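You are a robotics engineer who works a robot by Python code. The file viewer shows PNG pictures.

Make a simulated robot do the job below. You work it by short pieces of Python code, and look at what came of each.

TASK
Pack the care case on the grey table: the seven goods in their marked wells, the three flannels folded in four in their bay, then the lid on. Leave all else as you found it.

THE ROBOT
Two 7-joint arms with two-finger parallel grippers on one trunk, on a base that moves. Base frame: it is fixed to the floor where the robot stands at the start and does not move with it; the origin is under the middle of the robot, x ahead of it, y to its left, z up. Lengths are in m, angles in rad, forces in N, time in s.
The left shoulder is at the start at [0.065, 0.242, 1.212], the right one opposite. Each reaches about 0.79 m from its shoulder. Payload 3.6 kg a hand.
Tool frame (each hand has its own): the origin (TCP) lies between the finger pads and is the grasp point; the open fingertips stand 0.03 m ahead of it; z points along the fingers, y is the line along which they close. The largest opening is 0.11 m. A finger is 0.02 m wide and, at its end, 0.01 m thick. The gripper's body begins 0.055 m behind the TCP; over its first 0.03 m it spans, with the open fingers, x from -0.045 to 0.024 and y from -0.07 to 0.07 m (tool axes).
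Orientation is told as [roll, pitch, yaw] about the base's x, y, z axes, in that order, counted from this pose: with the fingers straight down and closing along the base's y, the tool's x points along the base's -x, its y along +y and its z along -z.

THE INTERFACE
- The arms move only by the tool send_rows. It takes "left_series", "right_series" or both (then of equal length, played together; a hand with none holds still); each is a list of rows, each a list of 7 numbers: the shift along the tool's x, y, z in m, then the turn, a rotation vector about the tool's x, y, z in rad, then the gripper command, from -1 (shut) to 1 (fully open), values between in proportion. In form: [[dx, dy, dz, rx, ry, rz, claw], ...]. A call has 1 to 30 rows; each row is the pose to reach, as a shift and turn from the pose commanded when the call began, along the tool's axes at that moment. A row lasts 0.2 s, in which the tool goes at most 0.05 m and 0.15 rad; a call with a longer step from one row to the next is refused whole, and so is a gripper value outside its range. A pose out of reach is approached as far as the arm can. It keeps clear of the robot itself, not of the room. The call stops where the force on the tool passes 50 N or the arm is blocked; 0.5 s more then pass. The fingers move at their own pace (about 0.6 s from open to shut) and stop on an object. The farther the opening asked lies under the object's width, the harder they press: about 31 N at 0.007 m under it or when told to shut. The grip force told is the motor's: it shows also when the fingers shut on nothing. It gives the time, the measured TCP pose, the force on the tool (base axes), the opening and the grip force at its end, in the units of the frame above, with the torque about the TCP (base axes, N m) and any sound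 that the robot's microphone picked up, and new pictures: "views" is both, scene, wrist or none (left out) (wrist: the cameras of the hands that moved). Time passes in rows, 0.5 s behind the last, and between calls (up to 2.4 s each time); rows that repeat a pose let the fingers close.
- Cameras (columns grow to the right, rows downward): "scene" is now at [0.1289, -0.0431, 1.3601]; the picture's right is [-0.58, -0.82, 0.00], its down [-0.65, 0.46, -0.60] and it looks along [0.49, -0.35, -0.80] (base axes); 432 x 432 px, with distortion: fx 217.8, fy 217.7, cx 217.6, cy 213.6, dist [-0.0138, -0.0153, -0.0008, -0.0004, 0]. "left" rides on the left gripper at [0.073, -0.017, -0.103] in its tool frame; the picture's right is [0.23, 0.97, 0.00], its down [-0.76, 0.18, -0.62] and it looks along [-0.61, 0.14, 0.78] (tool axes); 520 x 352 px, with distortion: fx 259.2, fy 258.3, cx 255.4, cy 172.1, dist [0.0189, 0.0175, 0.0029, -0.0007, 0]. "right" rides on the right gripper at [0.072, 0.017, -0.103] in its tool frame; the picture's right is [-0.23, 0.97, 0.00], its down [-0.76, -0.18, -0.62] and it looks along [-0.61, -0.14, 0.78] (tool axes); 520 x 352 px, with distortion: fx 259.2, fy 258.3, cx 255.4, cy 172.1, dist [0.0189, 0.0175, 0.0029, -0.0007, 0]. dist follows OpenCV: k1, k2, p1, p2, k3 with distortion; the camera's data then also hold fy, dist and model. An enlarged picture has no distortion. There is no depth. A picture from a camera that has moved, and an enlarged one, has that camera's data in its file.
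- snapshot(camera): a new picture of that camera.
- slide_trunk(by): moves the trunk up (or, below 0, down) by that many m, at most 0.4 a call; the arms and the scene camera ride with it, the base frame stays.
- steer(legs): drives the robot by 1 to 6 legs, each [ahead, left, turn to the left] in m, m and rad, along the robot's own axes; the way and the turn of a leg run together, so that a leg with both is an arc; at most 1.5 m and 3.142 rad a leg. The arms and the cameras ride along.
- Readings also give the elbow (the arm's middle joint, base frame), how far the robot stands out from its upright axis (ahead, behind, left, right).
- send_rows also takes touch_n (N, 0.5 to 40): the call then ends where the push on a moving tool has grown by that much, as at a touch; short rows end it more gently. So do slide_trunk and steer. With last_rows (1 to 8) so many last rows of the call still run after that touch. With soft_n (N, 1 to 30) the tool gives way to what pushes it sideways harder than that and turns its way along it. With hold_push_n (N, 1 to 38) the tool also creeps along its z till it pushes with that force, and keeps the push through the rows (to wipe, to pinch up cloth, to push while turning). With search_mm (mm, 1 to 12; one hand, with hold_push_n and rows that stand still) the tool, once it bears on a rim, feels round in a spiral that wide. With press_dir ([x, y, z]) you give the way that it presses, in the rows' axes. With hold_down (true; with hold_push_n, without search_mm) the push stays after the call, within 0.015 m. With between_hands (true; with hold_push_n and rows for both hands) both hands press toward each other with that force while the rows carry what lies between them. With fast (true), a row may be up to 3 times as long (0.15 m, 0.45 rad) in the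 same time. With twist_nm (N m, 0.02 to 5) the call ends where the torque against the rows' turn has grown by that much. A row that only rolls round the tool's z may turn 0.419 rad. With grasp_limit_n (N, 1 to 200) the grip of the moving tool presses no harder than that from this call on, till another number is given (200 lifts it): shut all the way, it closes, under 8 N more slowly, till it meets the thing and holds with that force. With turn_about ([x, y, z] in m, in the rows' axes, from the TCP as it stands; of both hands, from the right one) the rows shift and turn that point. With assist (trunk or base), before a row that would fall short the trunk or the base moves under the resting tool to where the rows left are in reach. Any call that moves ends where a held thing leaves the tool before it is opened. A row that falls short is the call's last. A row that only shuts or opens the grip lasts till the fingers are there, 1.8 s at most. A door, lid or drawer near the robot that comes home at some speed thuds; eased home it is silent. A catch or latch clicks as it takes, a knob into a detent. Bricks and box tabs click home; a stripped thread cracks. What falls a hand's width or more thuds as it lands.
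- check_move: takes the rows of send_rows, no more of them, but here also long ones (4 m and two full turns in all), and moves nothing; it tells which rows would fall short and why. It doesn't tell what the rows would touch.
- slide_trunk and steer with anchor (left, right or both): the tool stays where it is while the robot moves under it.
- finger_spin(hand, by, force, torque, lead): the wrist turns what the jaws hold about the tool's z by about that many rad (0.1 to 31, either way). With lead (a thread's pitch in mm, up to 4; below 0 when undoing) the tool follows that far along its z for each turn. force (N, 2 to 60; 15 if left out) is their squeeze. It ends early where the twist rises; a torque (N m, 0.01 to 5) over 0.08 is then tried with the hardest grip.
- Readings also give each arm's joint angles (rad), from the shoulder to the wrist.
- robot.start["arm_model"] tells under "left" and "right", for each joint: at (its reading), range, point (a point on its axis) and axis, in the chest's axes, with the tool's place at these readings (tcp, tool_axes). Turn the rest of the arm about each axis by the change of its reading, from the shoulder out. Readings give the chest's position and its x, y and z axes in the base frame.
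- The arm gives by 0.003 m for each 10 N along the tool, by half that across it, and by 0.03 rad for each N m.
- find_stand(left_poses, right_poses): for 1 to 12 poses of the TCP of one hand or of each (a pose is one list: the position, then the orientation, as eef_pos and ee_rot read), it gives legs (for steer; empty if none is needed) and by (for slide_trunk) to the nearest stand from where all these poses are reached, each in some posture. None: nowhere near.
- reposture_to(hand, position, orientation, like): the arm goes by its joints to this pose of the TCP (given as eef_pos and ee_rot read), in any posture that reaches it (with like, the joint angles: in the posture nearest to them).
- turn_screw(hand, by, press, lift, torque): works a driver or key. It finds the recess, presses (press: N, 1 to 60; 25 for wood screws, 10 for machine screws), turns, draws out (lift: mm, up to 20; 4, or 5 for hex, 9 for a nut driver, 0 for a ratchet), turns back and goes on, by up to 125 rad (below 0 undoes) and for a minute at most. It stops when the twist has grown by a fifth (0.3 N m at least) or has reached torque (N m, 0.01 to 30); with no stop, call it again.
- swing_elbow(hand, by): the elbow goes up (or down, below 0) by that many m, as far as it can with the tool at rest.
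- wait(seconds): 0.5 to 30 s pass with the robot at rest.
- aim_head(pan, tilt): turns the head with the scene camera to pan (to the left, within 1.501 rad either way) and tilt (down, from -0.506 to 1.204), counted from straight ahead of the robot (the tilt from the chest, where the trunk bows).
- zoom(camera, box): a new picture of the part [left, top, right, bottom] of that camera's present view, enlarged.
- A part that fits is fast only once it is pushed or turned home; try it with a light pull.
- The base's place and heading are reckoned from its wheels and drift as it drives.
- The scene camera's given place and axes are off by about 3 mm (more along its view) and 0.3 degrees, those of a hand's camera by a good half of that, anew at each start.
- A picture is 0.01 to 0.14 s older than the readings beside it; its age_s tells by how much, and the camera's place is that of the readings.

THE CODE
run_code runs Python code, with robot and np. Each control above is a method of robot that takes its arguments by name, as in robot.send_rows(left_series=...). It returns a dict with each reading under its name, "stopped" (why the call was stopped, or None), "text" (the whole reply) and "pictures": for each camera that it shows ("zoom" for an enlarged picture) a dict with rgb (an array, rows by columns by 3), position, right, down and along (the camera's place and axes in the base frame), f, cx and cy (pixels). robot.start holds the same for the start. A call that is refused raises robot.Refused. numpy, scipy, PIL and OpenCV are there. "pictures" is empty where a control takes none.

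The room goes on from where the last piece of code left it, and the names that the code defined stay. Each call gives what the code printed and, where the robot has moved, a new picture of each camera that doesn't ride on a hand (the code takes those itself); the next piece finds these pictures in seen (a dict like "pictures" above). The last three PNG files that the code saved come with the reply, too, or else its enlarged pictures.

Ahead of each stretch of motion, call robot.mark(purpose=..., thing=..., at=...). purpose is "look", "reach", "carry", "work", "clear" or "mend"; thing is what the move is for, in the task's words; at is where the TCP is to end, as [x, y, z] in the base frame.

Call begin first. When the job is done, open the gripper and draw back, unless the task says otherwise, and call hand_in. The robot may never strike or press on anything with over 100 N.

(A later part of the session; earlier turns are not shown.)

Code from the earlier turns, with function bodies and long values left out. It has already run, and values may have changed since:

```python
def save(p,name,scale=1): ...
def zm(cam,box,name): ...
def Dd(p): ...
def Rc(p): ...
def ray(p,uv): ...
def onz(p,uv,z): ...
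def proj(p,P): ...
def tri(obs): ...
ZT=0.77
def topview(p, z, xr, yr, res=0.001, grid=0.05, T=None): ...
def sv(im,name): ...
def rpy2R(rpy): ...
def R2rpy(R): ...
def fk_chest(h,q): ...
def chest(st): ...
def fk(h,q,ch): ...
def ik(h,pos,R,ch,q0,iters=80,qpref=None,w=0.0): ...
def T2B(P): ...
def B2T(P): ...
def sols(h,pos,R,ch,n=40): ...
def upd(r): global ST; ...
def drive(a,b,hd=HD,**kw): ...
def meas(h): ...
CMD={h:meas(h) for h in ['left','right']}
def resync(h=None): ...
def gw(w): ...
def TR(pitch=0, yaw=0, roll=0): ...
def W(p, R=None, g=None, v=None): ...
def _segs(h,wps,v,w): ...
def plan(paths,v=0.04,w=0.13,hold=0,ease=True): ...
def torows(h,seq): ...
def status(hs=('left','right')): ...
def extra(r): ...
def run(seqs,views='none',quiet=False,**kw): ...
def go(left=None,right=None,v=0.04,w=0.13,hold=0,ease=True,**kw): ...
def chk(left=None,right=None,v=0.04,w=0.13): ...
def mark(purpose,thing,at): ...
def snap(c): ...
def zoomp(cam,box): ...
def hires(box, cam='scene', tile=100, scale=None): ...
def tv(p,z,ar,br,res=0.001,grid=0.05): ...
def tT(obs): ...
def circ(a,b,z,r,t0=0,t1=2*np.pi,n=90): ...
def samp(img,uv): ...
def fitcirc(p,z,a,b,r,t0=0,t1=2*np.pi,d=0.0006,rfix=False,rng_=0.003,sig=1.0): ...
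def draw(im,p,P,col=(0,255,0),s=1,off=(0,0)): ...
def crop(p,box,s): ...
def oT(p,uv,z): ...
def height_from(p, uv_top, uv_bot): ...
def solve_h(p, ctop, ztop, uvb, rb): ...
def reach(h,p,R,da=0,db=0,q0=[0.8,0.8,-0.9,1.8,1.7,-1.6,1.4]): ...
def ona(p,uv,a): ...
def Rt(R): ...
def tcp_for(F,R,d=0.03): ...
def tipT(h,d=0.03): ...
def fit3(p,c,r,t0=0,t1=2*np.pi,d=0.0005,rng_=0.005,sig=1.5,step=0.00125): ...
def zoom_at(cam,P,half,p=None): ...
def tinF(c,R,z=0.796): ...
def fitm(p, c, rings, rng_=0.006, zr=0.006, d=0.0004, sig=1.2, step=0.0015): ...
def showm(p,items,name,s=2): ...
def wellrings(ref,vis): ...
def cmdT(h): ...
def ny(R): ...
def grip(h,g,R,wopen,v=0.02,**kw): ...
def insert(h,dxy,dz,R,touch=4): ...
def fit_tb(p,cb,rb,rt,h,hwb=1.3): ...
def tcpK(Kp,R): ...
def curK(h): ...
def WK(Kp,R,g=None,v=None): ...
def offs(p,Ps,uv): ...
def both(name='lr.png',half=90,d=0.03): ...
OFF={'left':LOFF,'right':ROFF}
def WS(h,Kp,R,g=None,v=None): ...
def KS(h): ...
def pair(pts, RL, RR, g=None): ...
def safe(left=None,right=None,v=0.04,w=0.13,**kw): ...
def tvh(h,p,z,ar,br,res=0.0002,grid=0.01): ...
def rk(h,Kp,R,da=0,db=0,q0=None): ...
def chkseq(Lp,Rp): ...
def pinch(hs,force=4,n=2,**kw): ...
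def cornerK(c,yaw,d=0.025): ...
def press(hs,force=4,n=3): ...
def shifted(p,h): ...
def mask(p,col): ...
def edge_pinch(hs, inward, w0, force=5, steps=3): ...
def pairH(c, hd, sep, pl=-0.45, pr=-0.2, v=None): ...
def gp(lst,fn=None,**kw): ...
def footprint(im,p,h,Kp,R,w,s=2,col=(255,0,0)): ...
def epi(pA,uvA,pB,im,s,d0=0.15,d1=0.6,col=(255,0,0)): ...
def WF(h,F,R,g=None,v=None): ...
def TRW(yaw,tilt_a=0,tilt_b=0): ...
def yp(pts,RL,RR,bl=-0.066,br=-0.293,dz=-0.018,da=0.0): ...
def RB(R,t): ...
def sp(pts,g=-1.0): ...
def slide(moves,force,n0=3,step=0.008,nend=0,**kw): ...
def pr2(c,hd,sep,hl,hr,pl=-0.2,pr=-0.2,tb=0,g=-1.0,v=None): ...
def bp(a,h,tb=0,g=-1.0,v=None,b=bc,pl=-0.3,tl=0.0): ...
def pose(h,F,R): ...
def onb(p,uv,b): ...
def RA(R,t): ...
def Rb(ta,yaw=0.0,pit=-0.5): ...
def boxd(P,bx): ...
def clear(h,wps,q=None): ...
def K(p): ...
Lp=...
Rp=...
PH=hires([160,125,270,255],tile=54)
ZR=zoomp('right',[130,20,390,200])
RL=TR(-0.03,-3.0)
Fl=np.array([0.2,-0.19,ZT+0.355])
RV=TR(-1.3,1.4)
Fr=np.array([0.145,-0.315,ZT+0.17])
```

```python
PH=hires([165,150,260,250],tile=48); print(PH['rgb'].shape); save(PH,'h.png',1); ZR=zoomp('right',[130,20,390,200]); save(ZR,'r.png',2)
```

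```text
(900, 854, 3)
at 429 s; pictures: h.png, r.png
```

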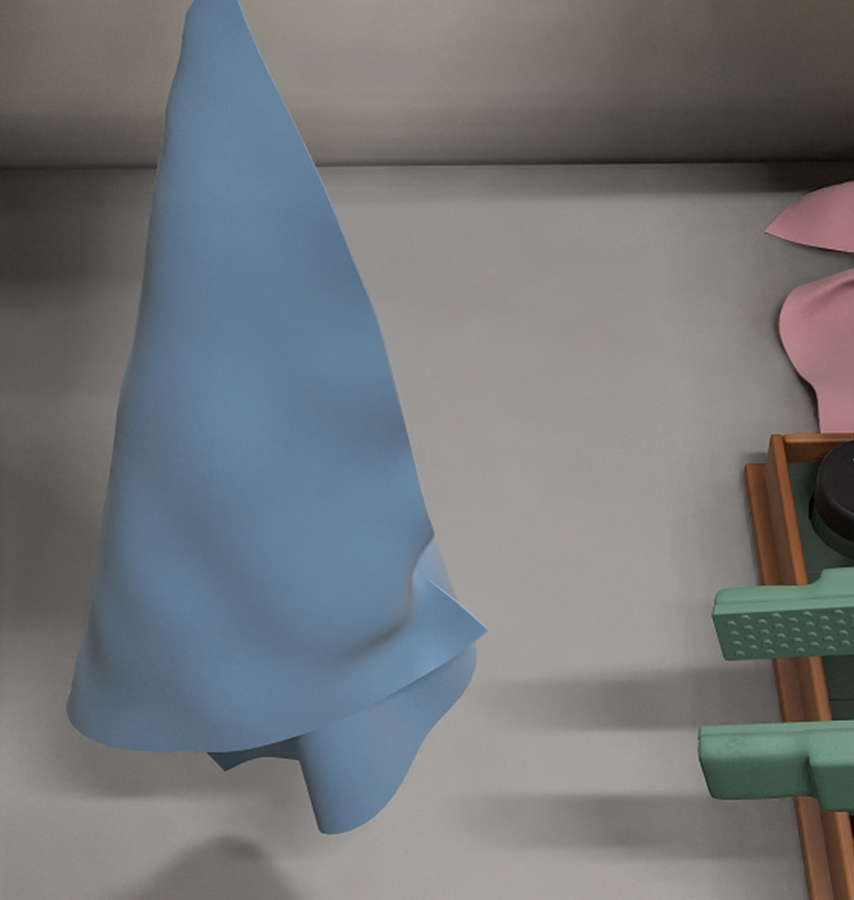

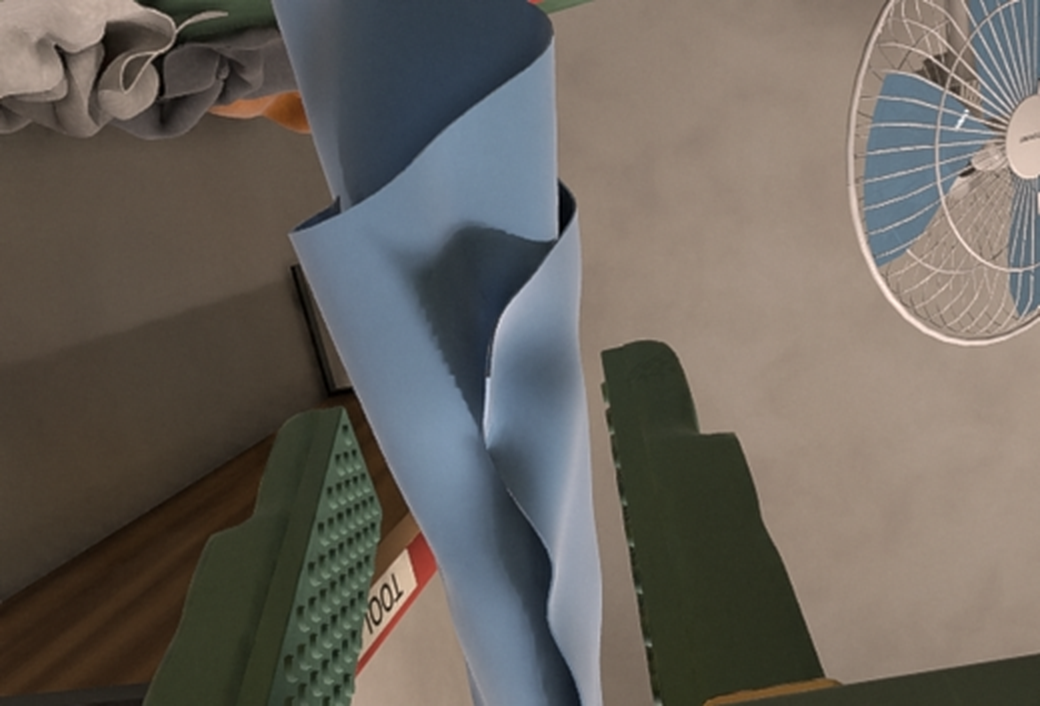

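```python
PR=shifted(ZR,'right')
ct,e_=tT([(PH,(487,630)),(PR,(488/2,378/2))]); print(ct,e_)
print('up',tT([(PH,(418,572)),(PR,(487/2,445/2))]))
print('low',tT([(PH,(400,690)),(PR,(510/2,303/2))]), tT([(PH,(330,725)),(PR,(550/2,255/2))]))
assert max(e_)<0.004
RV=TR(-1.3,1.6); zt=Rt(RV)[:,2]
Fr=ct+0.023*zt+np.array([-0.002,0,0.004])
wp=[WF('right',Fr-0.04*zt,RV,gw(0.03)),WF('right',Fr,RV,gw(0.028),0.018)]; chk(right=wp)
seq=plan({'right':wp},v=0.03)
seq['right']+= [(seq['right'][-1][0],seq['right'][-1][1],-1.0)]*2
r=run(seq)
save(zoomp('scene',[180,185,250,255]),'z2.png',2); save(zoomp('right',[170,70,350,192]),'z.png',2)
```

```text
[ 0.1647 -0.2538  0.9449] [0.0022, 0.0022]
up (array([ 0.1728, -0.2354,  0.9625]), [0.0006, 0.0006])
low (array([ 0.1594, -0.2305,  0.9311]), [0.0018, 0.0018]) (array([ 0.1525, -0.2106,  0.9245]), [0.002, 0.002])
CHECK 5 rows: every row is in reach
R T [ 0.1606 -0.2615  0.9627] rpy [ 0.003 -1.298  1.598] F [ 0.9 -1.   0. ] w 0.0016 gf 31.0 q [ 0.91  0.54 -1.02  1.52  2.38 -1.03 -1.02] elb [-0.06 -0.63  1.02]
  >> right joints allow a turn about the tool's z of: [4.363, -2.269]
at 432 s; pictures: scene, z2.png, z.png
```

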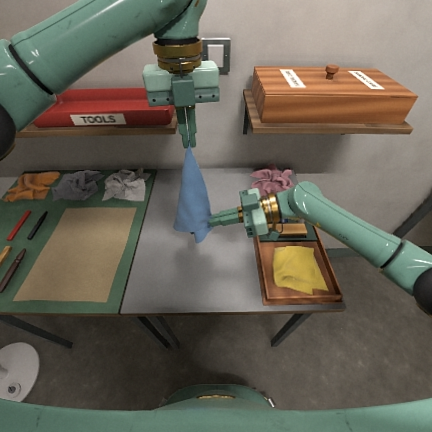

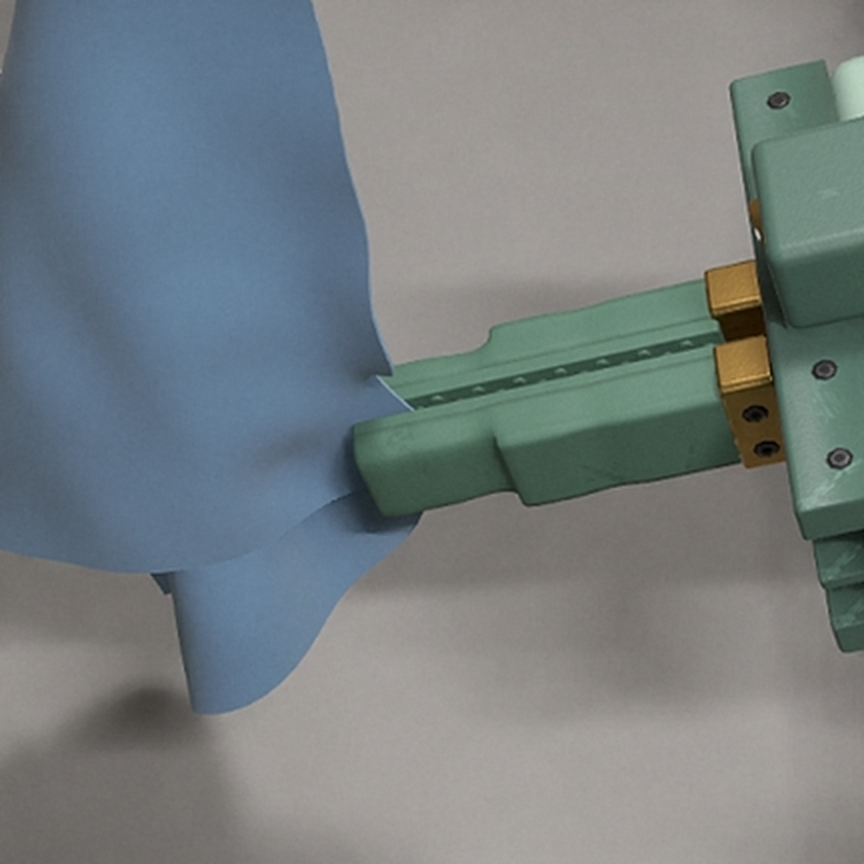

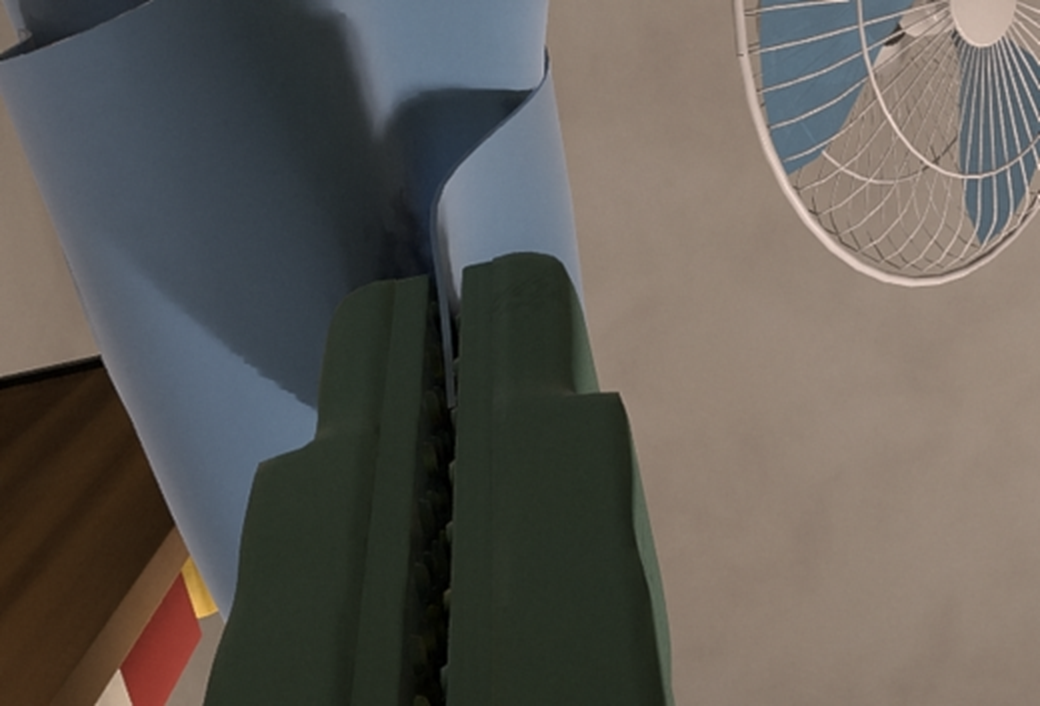

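```python
RLz=TR(-0.05,-np.pi); RRz=TR(-0.33,0.0)
def zp(b,h,tl=0.0,g=-1.0,v=None,aL=0.215,aR=-0.02,dh=0.006):
    return (WF('left',[aL,b,ZT+h],RA(RLz,tl),g,v),WF('right',[aR,b,ZT+h+dh],RA(RRz,tl),g,v))
lst=[(WF('left',[0.21,-0.15,ZT+0.31],RLz,-1.0),WF('right',[0.07,-0.21,ZT+0.21],TR(-0.85,0.8),-1.0)),zp(-0.06,0.255)]
mark('carry','blue flannel: to the start of the sweep',tcp_for(np.array([-0.02,-0.06,ZT+0.26])+OFF['right'],RRz))
gp(lst+[zp(-0.14,0.21),zp(-0.27,0.115),zp(-0.18,0.006,0.4)],fn=chk,v=0.035,w=0.13)
```

```text
CHECK 27 rows: right hand would fall short: row 15, 19, 20, 21, 22, 23 (row 15: joint 2 at its end (1 is at the shoulder); short by 0.003 m and 0.017 rad; another posture of the arm reaches the last pose; with assist the robot looks for a place from which the rows are in reach)
at 432 s; pictures: scene
```

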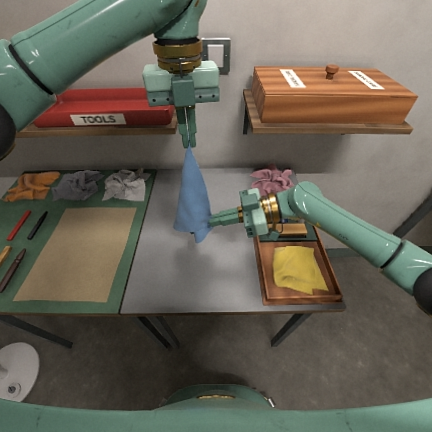

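```python
def zp(b,h,tl=0.0,g=-1.0,v=None,aL=0.215,aR=-0.02,dh=0.006,yr=0.3):
    return (WF('left',[aL,b,ZT+h],RA(TR(-0.05,-np.pi),tl*(0.5 if tl>0 else 1)),g,v),WF('right',[aR,b,ZT+h+dh],RA(TR(-0.33,yr),tl),g,v))
for yr in (0.15,0.35):
    lst=[(WF('left',[0.21,-0.15,ZT+0.31],RLz,-1.0),WF('right',[0.07,-0.21,ZT+0.21],TR(-0.85,0.9),-1.0)),zp(-0.07,0.25,0.3,yr=yr)]
    gp(lst+[zp(-0.15,0.21,0.3,yr=yr),zp(-0.27,0.115,0.1,yr=yr),zp(-0.22,0.07,-0.15,yr=yr),zp(-0.18,0.006,-0.3,yr=yr)],fn=chk,v=0.035,w=0.13)
```

```text
CHECK 26 rows: right hand would fall short: row 15, 16, 17, 18, 19, 20 (row 15: the arm would meet the robot's body; short by 0.008 m and 0.0 rad; another posture of the arm reaches the last pose; with assist the robot looks for a place from which the rows are in reach)
CHECK 24 rows: right hand would fall short: row 11, 13, 14, 15, 16, 17, 18 (row 11: the arm would meet the robot's body; short by 0.006 m and 0.017 rad; another posture of the arm reaches the last pose; with assist the robot looks for a place from which the rows are in reach)
at 432 s; pictures: scene
```

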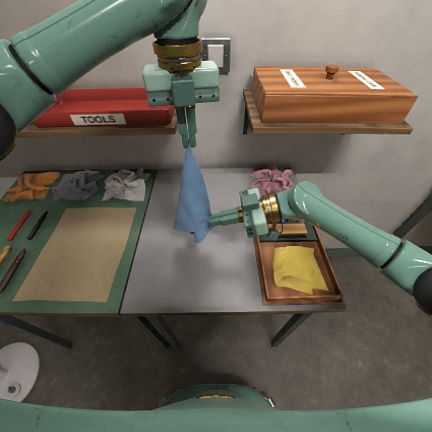

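```python
def zp(b,h,tl=0.0,g=-1.0,v=None,aL=0.217,aR=-0.019,dh=0.006,yr=0.2,pr=-0.12):
    return (WF('left',[aL,b,ZT+h],RA(TR(-0.05,-np.pi),tl*(0.5 if tl>0 else 1)),g,v),WF('right',[aR,b,ZT+h+dh],RA(TR(pr,yr),tl),g,v))
for pr_ in (-0.15,-0.08):
    lst=[(WF('left',[0.21,-0.15,ZT+0.31],RLz,-1.0),WF('right',[0.07,-0.21,ZT+0.21],TR(-0.75,0.9),-1.0)),zp(-0.07,0.25,0.3,pr=pr_)]
    gp(lst+[zp(-0.15,0.21,0.3,pr=pr_),zp(-0.27,0.115,0.1,pr=pr_),zp(-0.22,0.07,-0.15,pr=pr_),zp(-0.18,0.006,-0.3,pr=-0.25)],fn=chk,v=0.035,w=0.13)
```

```text
CHECK 26 rows: right hand would fall short: row 17, 18, 19, 20, 21 (row 17: the arm would meet the robot's body; short by 0.03 m and 0.017 rad; another posture of the arm reaches the last pose; with assist the robot looks for a place from which the rows are in reach)
CHECK 26 rows: right hand would fall short: row 19, 20, 21, 22 (row 19: the arm would meet the robot's body; short by 0.03 m and 0.035 rad; another posture of the arm reaches the last pose; with assist the robot looks for a place from which the rows are in reach)
at 432 s; pictures: scene
```

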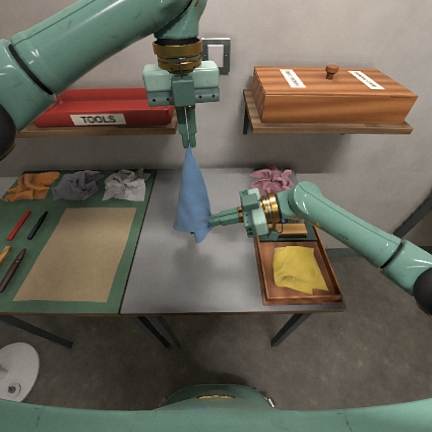

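```python
for yr,pr_,aR in ((0.8,-0.1,-0.019),(0.6,-0.05,-0.012),(1.0,-0.15,-0.019)):
    kw=dict(yr=yr,pr=pr_,aR=aR,aL=aR+0.236)
    lst=[(WF('left',[0.21,-0.15,ZT+0.31],RLz,-1.0),WF('right',[0.07,-0.21,ZT+0.21],TR(-0.75,1.1),-1.0)),zp(-0.07,0.25,0.25,**kw)]
    kw2=dict(kw); kw2.update(yr=0.15,pr=-0.2)
    gp(lst+[zp(-0.15,0.21,0.25,**kw),zp(-0.27,0.115,0.1,**kw),zp(-0.22,0.07,-0.15,**kw),zp(-0.18,0.006,-0.3,**kw2)],fn=chk,v=0.035,w=0.13)
```

```text
CHECK 26 rows: every row is in reach
CHECK 25 rows: every row is in reach
CHECK 28 rows: every row is in reach
at 432 s; pictures: scene
```

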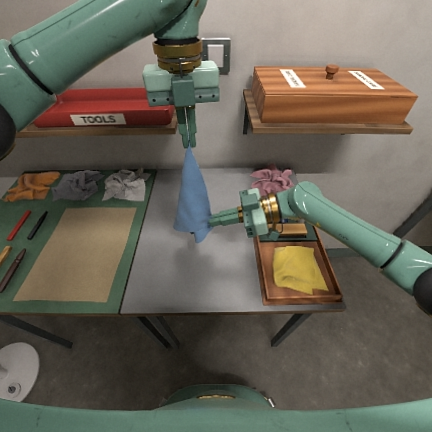

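```python
kw=dict(yr=0.68,pr=-0.1,aR=-0.015,aL=0.221)
lst=[(WF('left',[0.21,-0.15,ZT+0.31],RLz,-1.0),WF('right',[0.07,-0.21,ZT+0.215],TR(-0.75,1.1),-1.0)),zp(-0.07,0.255,0.2,**kw)]
r=gp(lst,v=0.033,w=0.13)
```

```text
CHECK 13 rows: every row is in reach
L T [ 0.2183 -0.0891  1.065 ] rpy [-0.101 -0.05  -3.139] F [-0.4  0.  -0.1] w 0.0019 gf 31.0 q [ 1.61  0.44 -1.29  1.38  2.37 -2.45 -1.27] elb [0.04 0.1  1.19]
R T [-0.0192 -0.0789  1.0723] rpy [ 0.161 -0.223  0.656] F [-3.   0.5  0.8] w 0.0016 gf 31.3 q [ 1.79 -0.17 -1.5   1.75  2.01 -1.65  1.75] elb [ 0.04 -0.41  1.24]
  >> left joints allow a turn about the tool's z of: [1.92, -5.061]
  >> right joints allow a turn about the tool's z of: [2.094, -5.236]
at 435 s; pictures: scene
```

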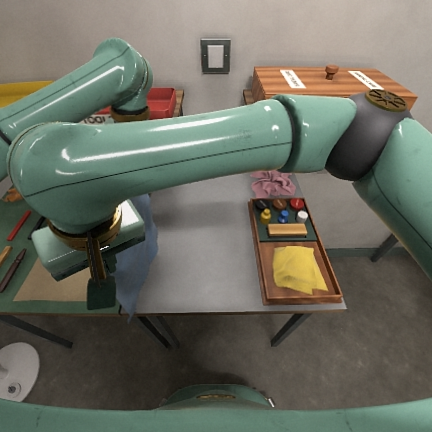

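```python
PH=hires([80,170,230,330],tile=72); save(PH,'h.png',1); save(snap('left'),'l.png',2); save(snap('right'),'r.png',2)
```

```text
at 437 s; pictures: h.png, l.png, r.png
```

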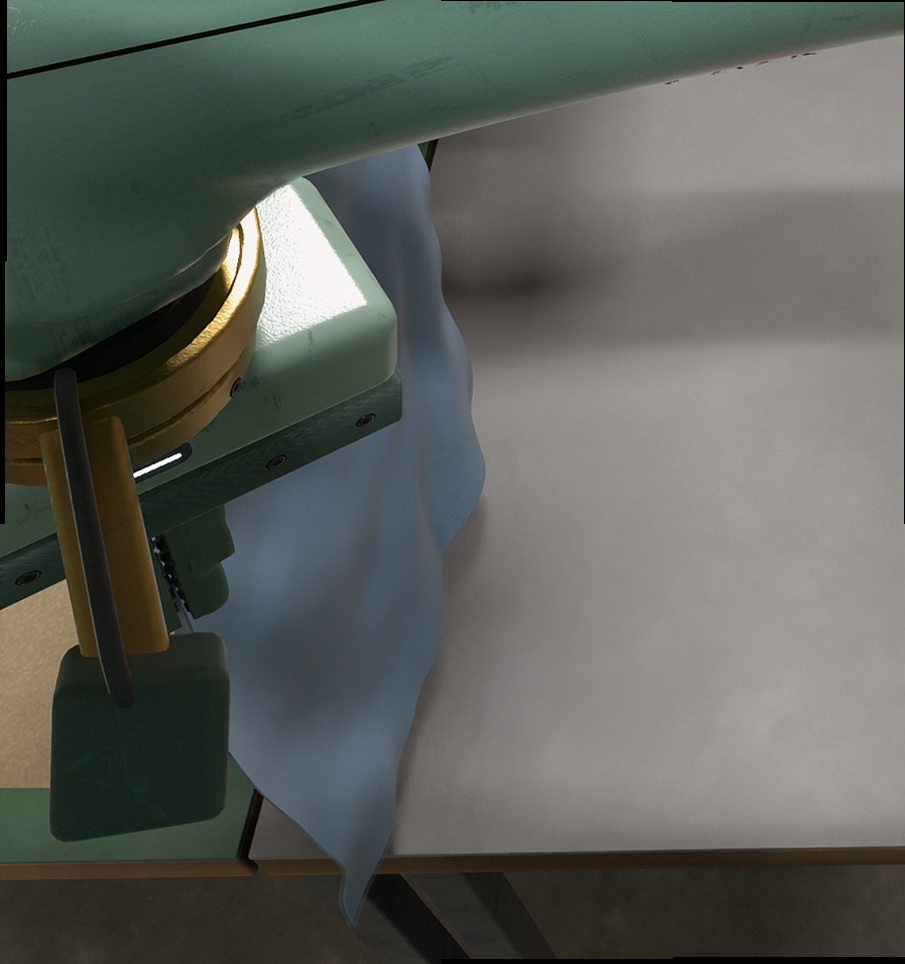

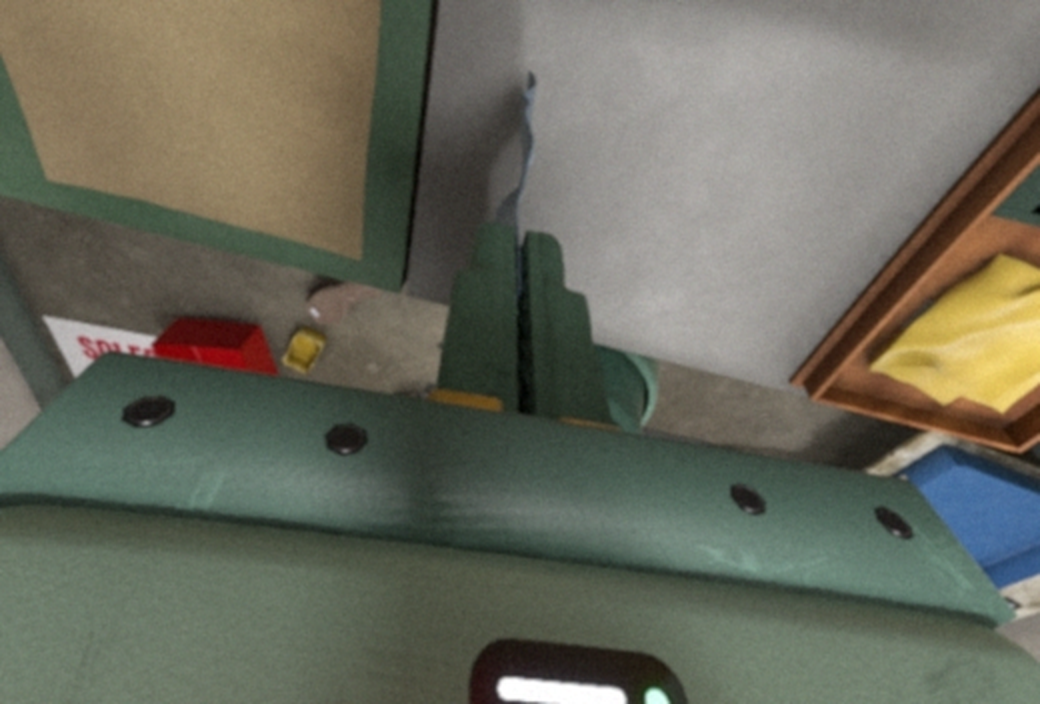

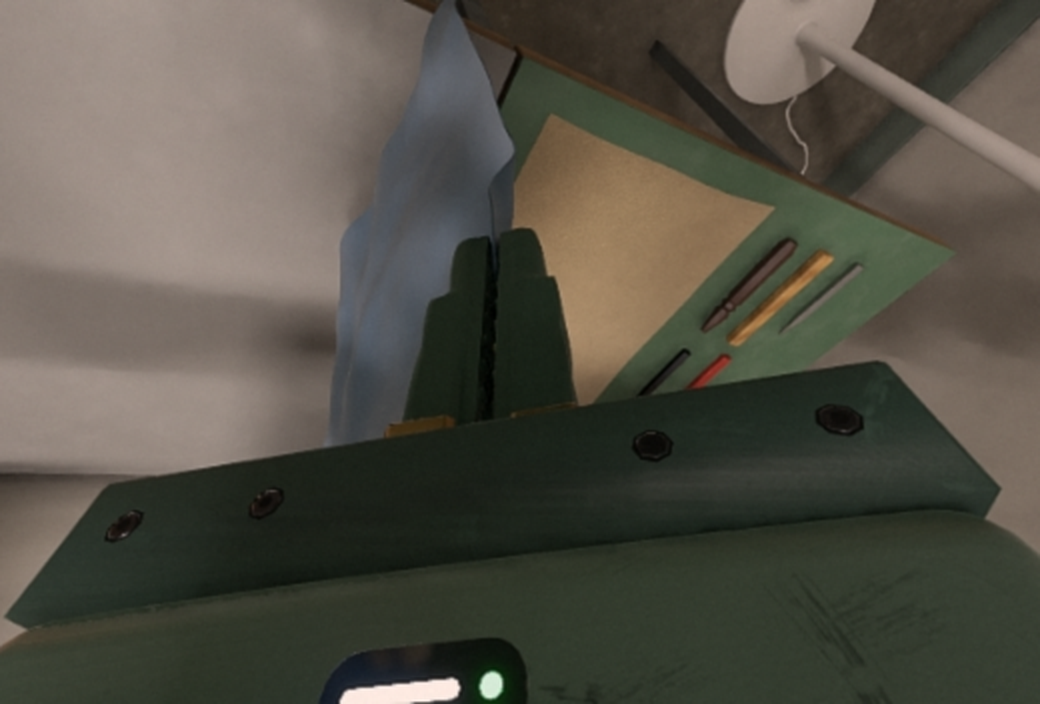

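```python
mark('work','blue flannel: lay the lower half',tcp_for(np.array([-0.015,-0.275,ZT+0.12])+OFF['right'],RRz))
r=gp([zp(-0.09,0.232,0.2,**kw),zp(-0.17,0.205,0.2,**kw),zp(-0.23,0.163,0.15,**kw),zp(-0.275,0.115,0.1,**kw)],v=0.026)
PH=hires([130,200,290,340],tile=72); save(PH,'h.png',1); PL=snap('left'); PR=snap('right'); save(PL,'l.png',2); save(PR,'r.png',2)
```

```text
CHECK 11 rows: every row is in reach
L T [ 0.2173 -0.2928  0.9254] rpy [-0.052 -0.047 -3.139] F [-1.1  0.3 -0.5] w 0.0019 gf 30.5 q [ 1.37 -0.18 -1.25  0.76  1.76 -2.04 -1.56] elb [ 0.03 -0.09  1.13]
R T [-0.0196 -0.2812  0.9328] rpy [ 0.079 -0.162  0.673] F [-2.7  1.3  1.1] w 0.0016 gf 30.7 q [ 1.52  0.42 -1.76  2.28  1.63 -1.6   1.69] elb [ 0.02 -0.59  1.16]
  >> left joints allow a turn about the tool's z of: [1.396, -4.712]
  >> right joints allow a turn about the tool's z of: [1.222, -4.712]
at 439 s; pictures: scene, h.png, l.png, r.png
```

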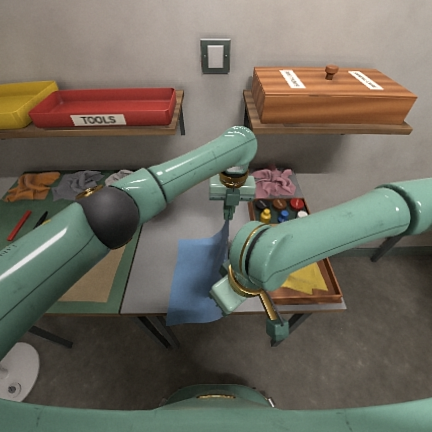

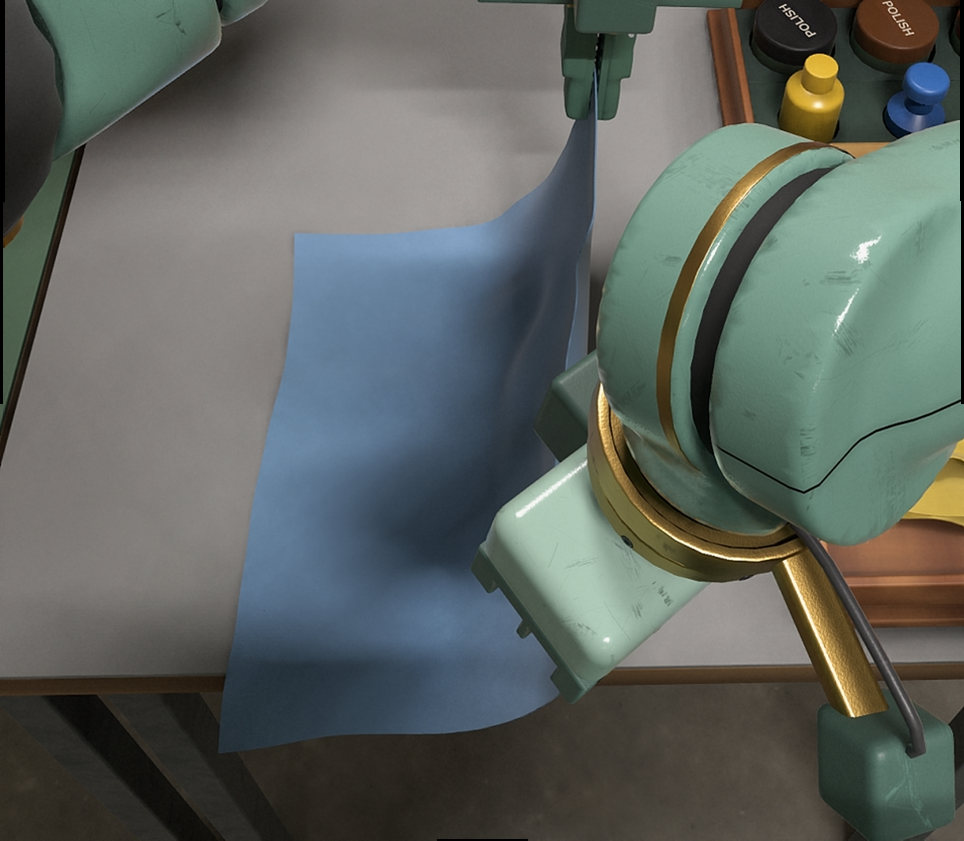

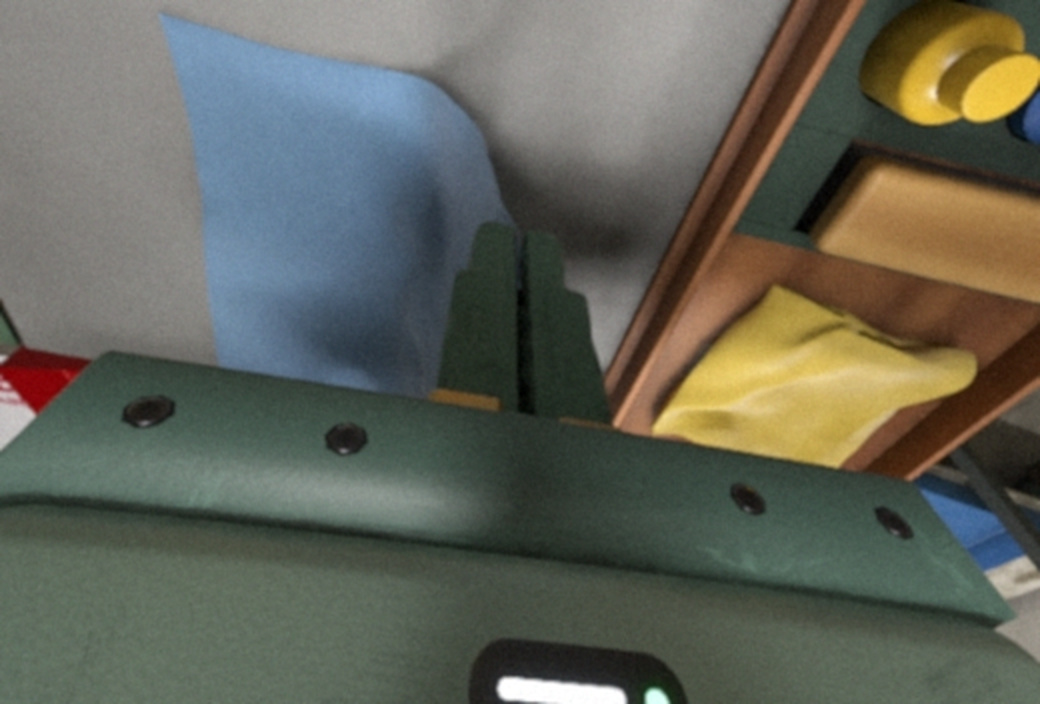

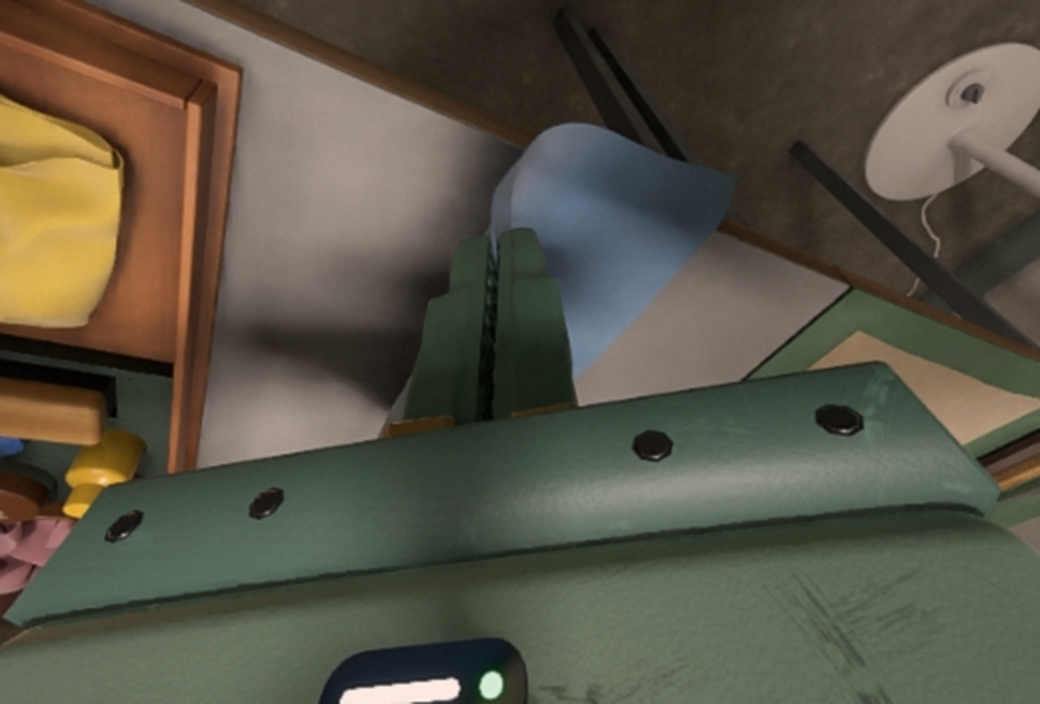

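```python
print('far  scene',oT(PH,(294,234),ZT+0.001),' left cam',oT(shifted(PL,'left'),(81,6.5),ZT+0.001))
print('near scene',oT(PH,(220,752),ZT-0.002),' right cam',oT(shifted(PR,'right'),(368,88),ZT-0.002),tT([(PH,(220,752)),(shifted(PR,'right'),(368,88))]))
print('mid',oT(PH,(258,490),ZT+0.001),'table edge',oT(PH,(100,677),ZT),oT(PH,(700,665),ZT))
print(tipT('left')-OFF['left'],tipT('right')-OFF['right'])
save(zoomp('left',[215,85,305,165]),'z.png',1); save(zoomp('right',[200,85,290,165]),'z2.png',1)
```

```text
far  scene [ 0.2303 -0.1217  0.771 ]  left cam [ 0.2304 -0.1203  0.771 ]
near scene [-0.0319 -0.1184  0.768 ]  right cam [-0.033  -0.1321  0.768 ] (array([-0.0268, -0.1136,  0.7453]), [0.0006, 0.0006])
mid [ 0.0822 -0.1205  0.771 ] table edge [-0.0019 -0.0621  0.77  ] [ 0.0003 -0.3247  0.77  ]
[ 0.2219 -0.2752  0.885 ] [-0.0153 -0.2754  0.8903]
at 439 s; pictures: z.png, z2.png
```

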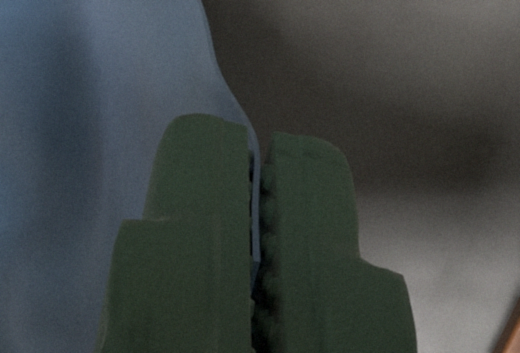

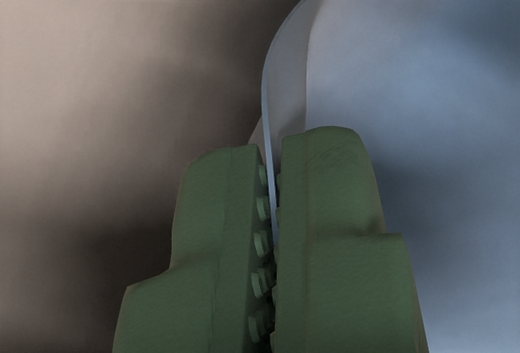

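```python
def zq(b,h,t,yr,pr_,v=None,g=-1.0,db=0.008):
    return (WF('left',[0.222,b,ZT+h],RA(TR(-0.05,-np.pi),t),g,v),WF('right',[-0.016,b+db,ZT+h+0.001],RA(TR(pr_,yr),t),g,v))
mark('work','blue flannel: first fold',tcp_for(np.array([-0.016,-0.141,ZT+0.008])+OFF['right'],RRz))
r=gp([zq(-0.24,0.10,0.0,0.62,-0.1,db=0.002),zq(-0.195,0.066,-0.15,0.45,-0.13,db=0.004),zq(-0.162,0.03,-0.3,0.25,-0.18),zq(-0.150,0.008,-0.35,0.12,-0.22,0.012)],v=0.022)
PH=hires([130,200,290,340],tile=72); save(PH,'h.png',1); both(half=110)
```

```text
CHECK 11 rows: every row is in reach
L T [ 0.2189 -0.156   0.8159] rpy [ 0.349 -0.047  3.123] F [0.2 0.  0. ] w 0.0019 gf 30.8 q [ 1.01  0.31 -1.02  1.11  1.66 -1.61 -2.07] elb [-0.01  0.06  1.03]
R T [-0.0244 -0.1339  0.819 ] rpy [-0.351 -0.162  0.192] F [-5.6  1.7  1.4] w 0.0016 gf 30.4 q [ 1.3  -0.41 -2.    1.34  1.79 -1.98  2.37] elb [-0.01 -0.34  1.09]
  >> left joints allow a turn about the tool's z of: [0.873, -5.061]
  >> right joints allow a turn about the tool's z of: [0.524, -5.411]
at 442 s; pictures: scene, h.png, lr.png
```

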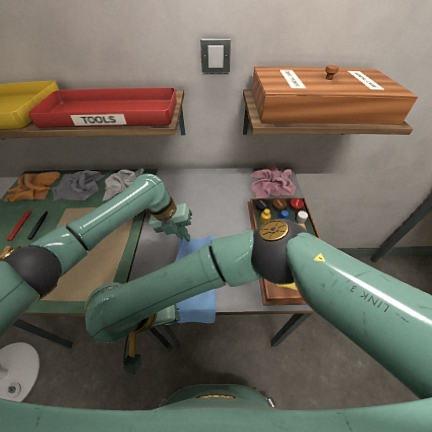

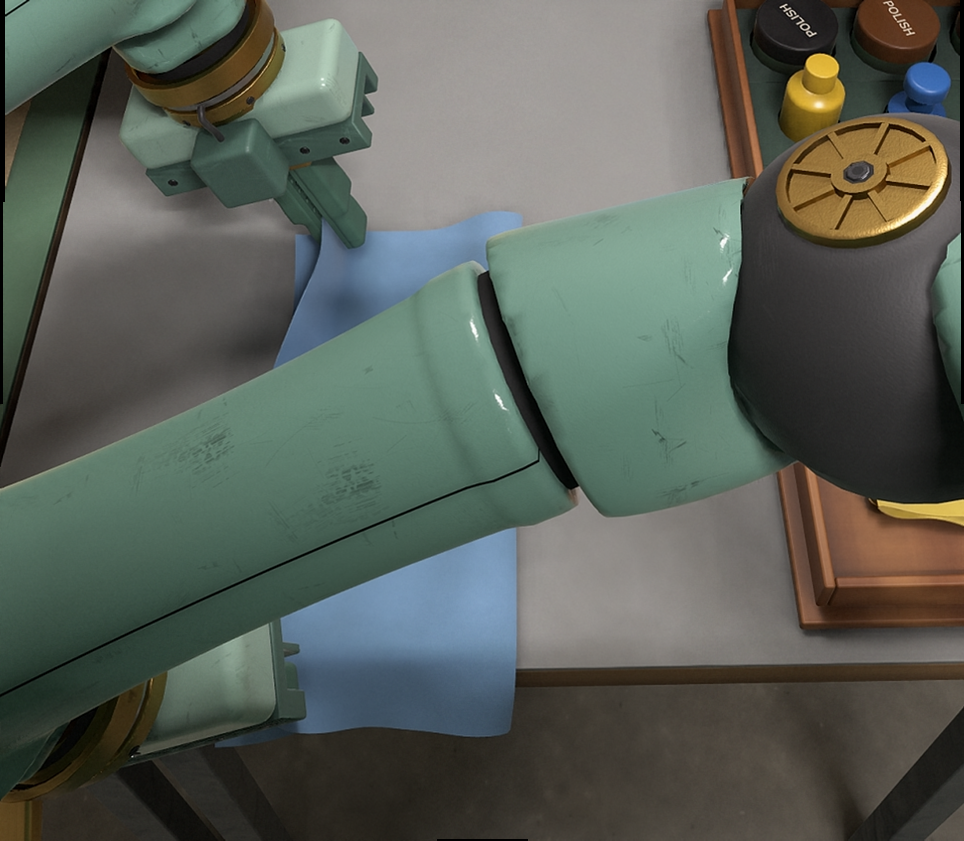

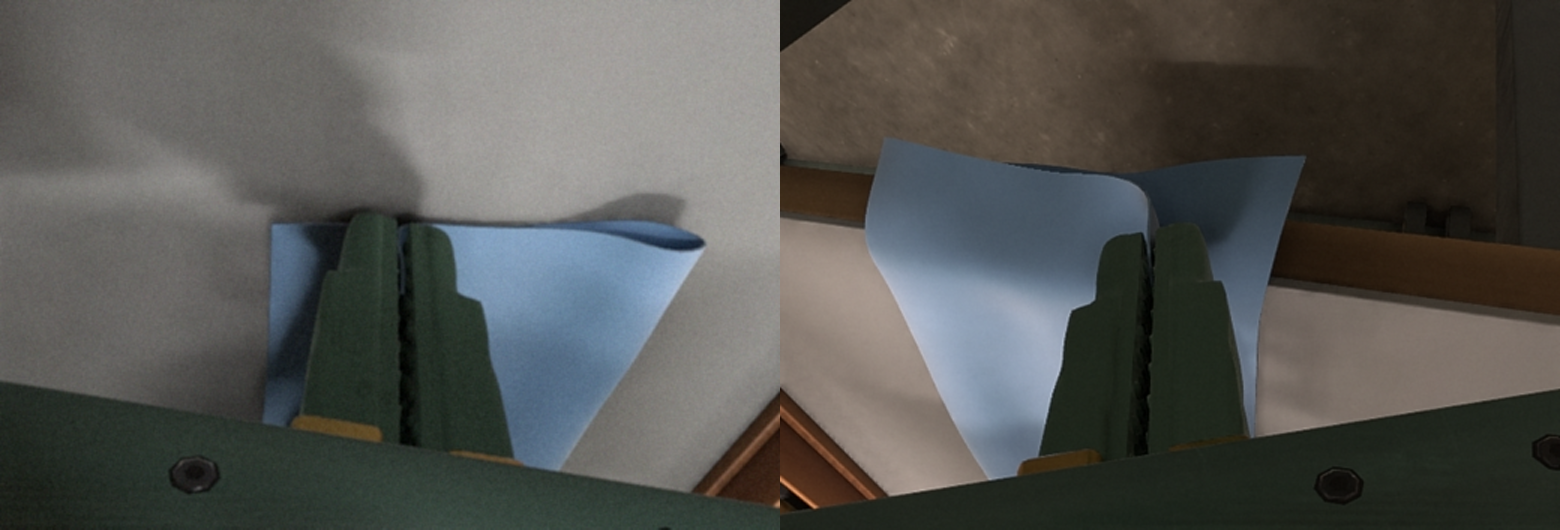

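```python
Fl=tipT('left')-OFF['left']; Fr=tipT('right')-OFF['right']; RLc=CMD['left'][1]; RRc=CMD['right'][1]
RLg=RB(TR(-0.6,-np.pi/2),-1.35); RRg=RB(TR(-0.6,np.pi/2),-1.35)
mark('clear','blue flannel',tcp_for(np.array([-0.04,-0.31,ZT+0.04])+OFF['right'],RRg))
Lp=[WF('left',Fl+[0,0.002,0.005],RLc,gw(0.028),0.002),WF('left',Fl+[0.005,0.02,0.045],RLc,gw(0.03)),WF('left',[0.15,-0.08,ZT+0.09],TR(-0.3,-2.3),gw(0.035)),WF('left',[0.04,-0.05,ZT+0.08],RB(TR(-0.6,-np.pi/2),-0.5),gw(0.04))]
Rp=[WF('right',Fr+[0,0.002,0.005],RRc,gw(0.028),0.002),WF('right',Fr+[0,0.005,0.045],RA(TR(-0.2,0.3),-0.2),gw(0.03)),WF('right',[-0.015,-0.22,ZT+0.08],TR(-0.35,1.0),gw(0.035)),WF('right',[-0.02,-0.30,ZT+0.07],RB(TR(-0.65,np.pi/2),-0.5),gw(0.04))]
r=safe(left=Lp,right=Rp,v=0.035,w=0.14)
PH=hires([150,220,250,340],tile=54); save(PH,'h.png',1); sv(tv(PH,ZT+0.003,(-0.06,0.26),(-0.30,-0.07),res=0.0004,grid=0.02),'t.png'); save(snap('right'),'r.png',2)
```

```text
CHECK 18 rows: every row is in reach
L T [ 0.0238 -0.0491  0.882 ] rpy [ 0.583 -0.522 -1.887] F [-0.2 -0.5 -0.2] w 0.0406 gf 0.0 q [ 0.32  1.25 -0.86  2.33  0.98 -0.7  -0.48] elb [-0.22  0.28  1.1 ]
R T [-0.0338 -0.3189  0.8735] rpy [-0.6   -0.557  1.919] F [0.3 0.8 2.3] w 0.0397 gf 0.0 q [ 1.14  0.87 -1.96  2.43  0.29 -0.97  0.55] elb [-0.09 -0.71  1.09]
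  >> left joints allow a turn about the tool's z of: [3.491, -3.84]
  >> right joints allow a turn about the tool's z of: [4.014, -4.189]
at 446 s; pictures: scene, h.png, t.png, r.png
```

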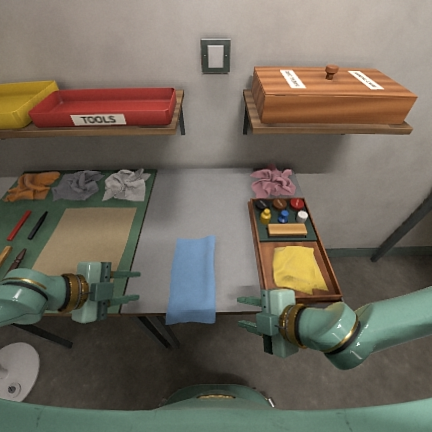

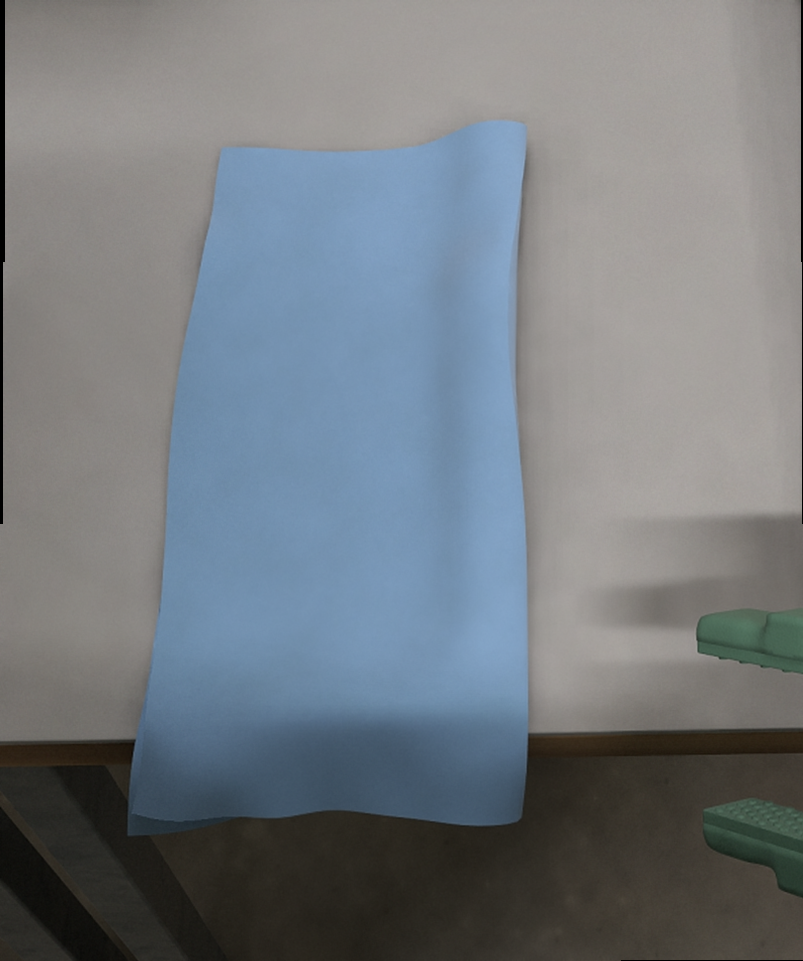

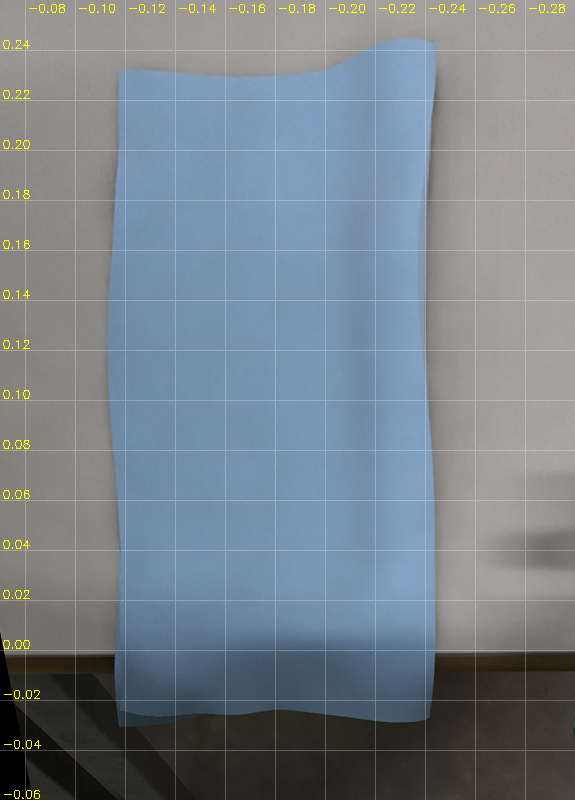

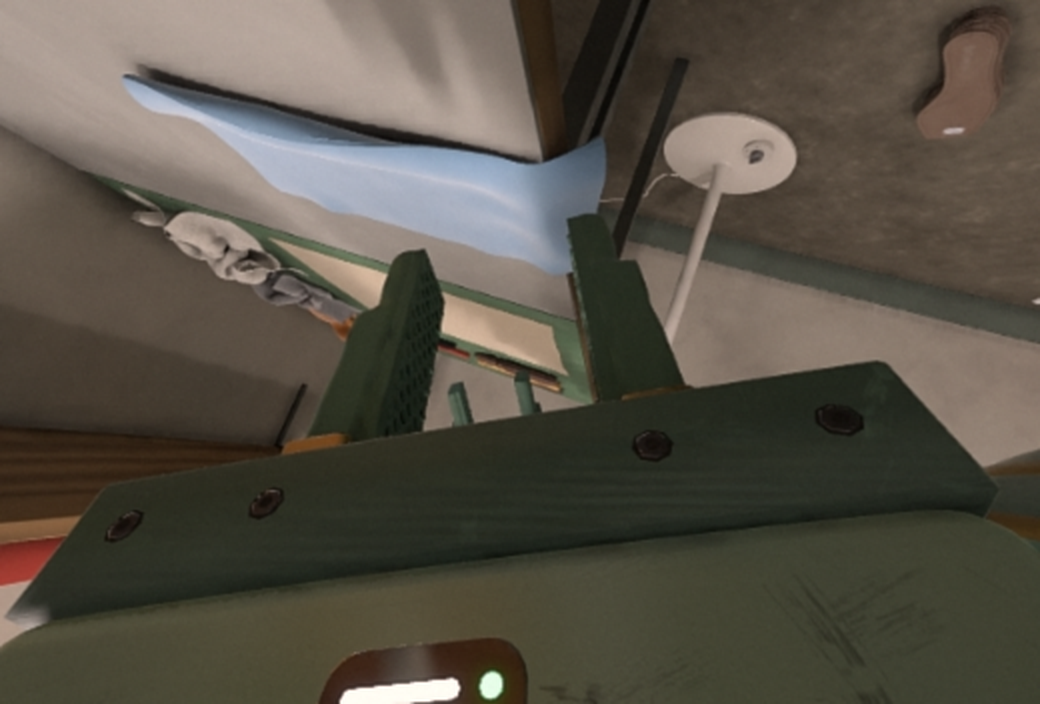

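```python
PR=shifted(snap('right'),'right'); ZL=zoomp('left',[150,10,350,150]); save(ZL,'l.png',2); PL=shifted(ZL,'left')
print('fold corner',tT([(PH,(520,822)),(PR,(602/2,138/2))]))
print('fold at edge',tT([(PH,(528,735)),(PR,(543/2,163/2))]))
print('table edge',onb(PR,(543/2,160/2),-0.243),onb(PR,(512/2,0),-0.33))
save(zoomp('right',[220,40,340,150]),'r.png',2)
```

```text
fold corner (array([-0.0221, -0.2412,  0.7565]), [0.0015, 0.0015])
fold at edge (array([-0.0017, -0.2441,  0.7755]), [0.0007, 0.0007])
table edge [-0.0002 -0.243   0.7737] [-0.006  -0.33    0.7822]
at 446 s; pictures: l.png, r.png
```

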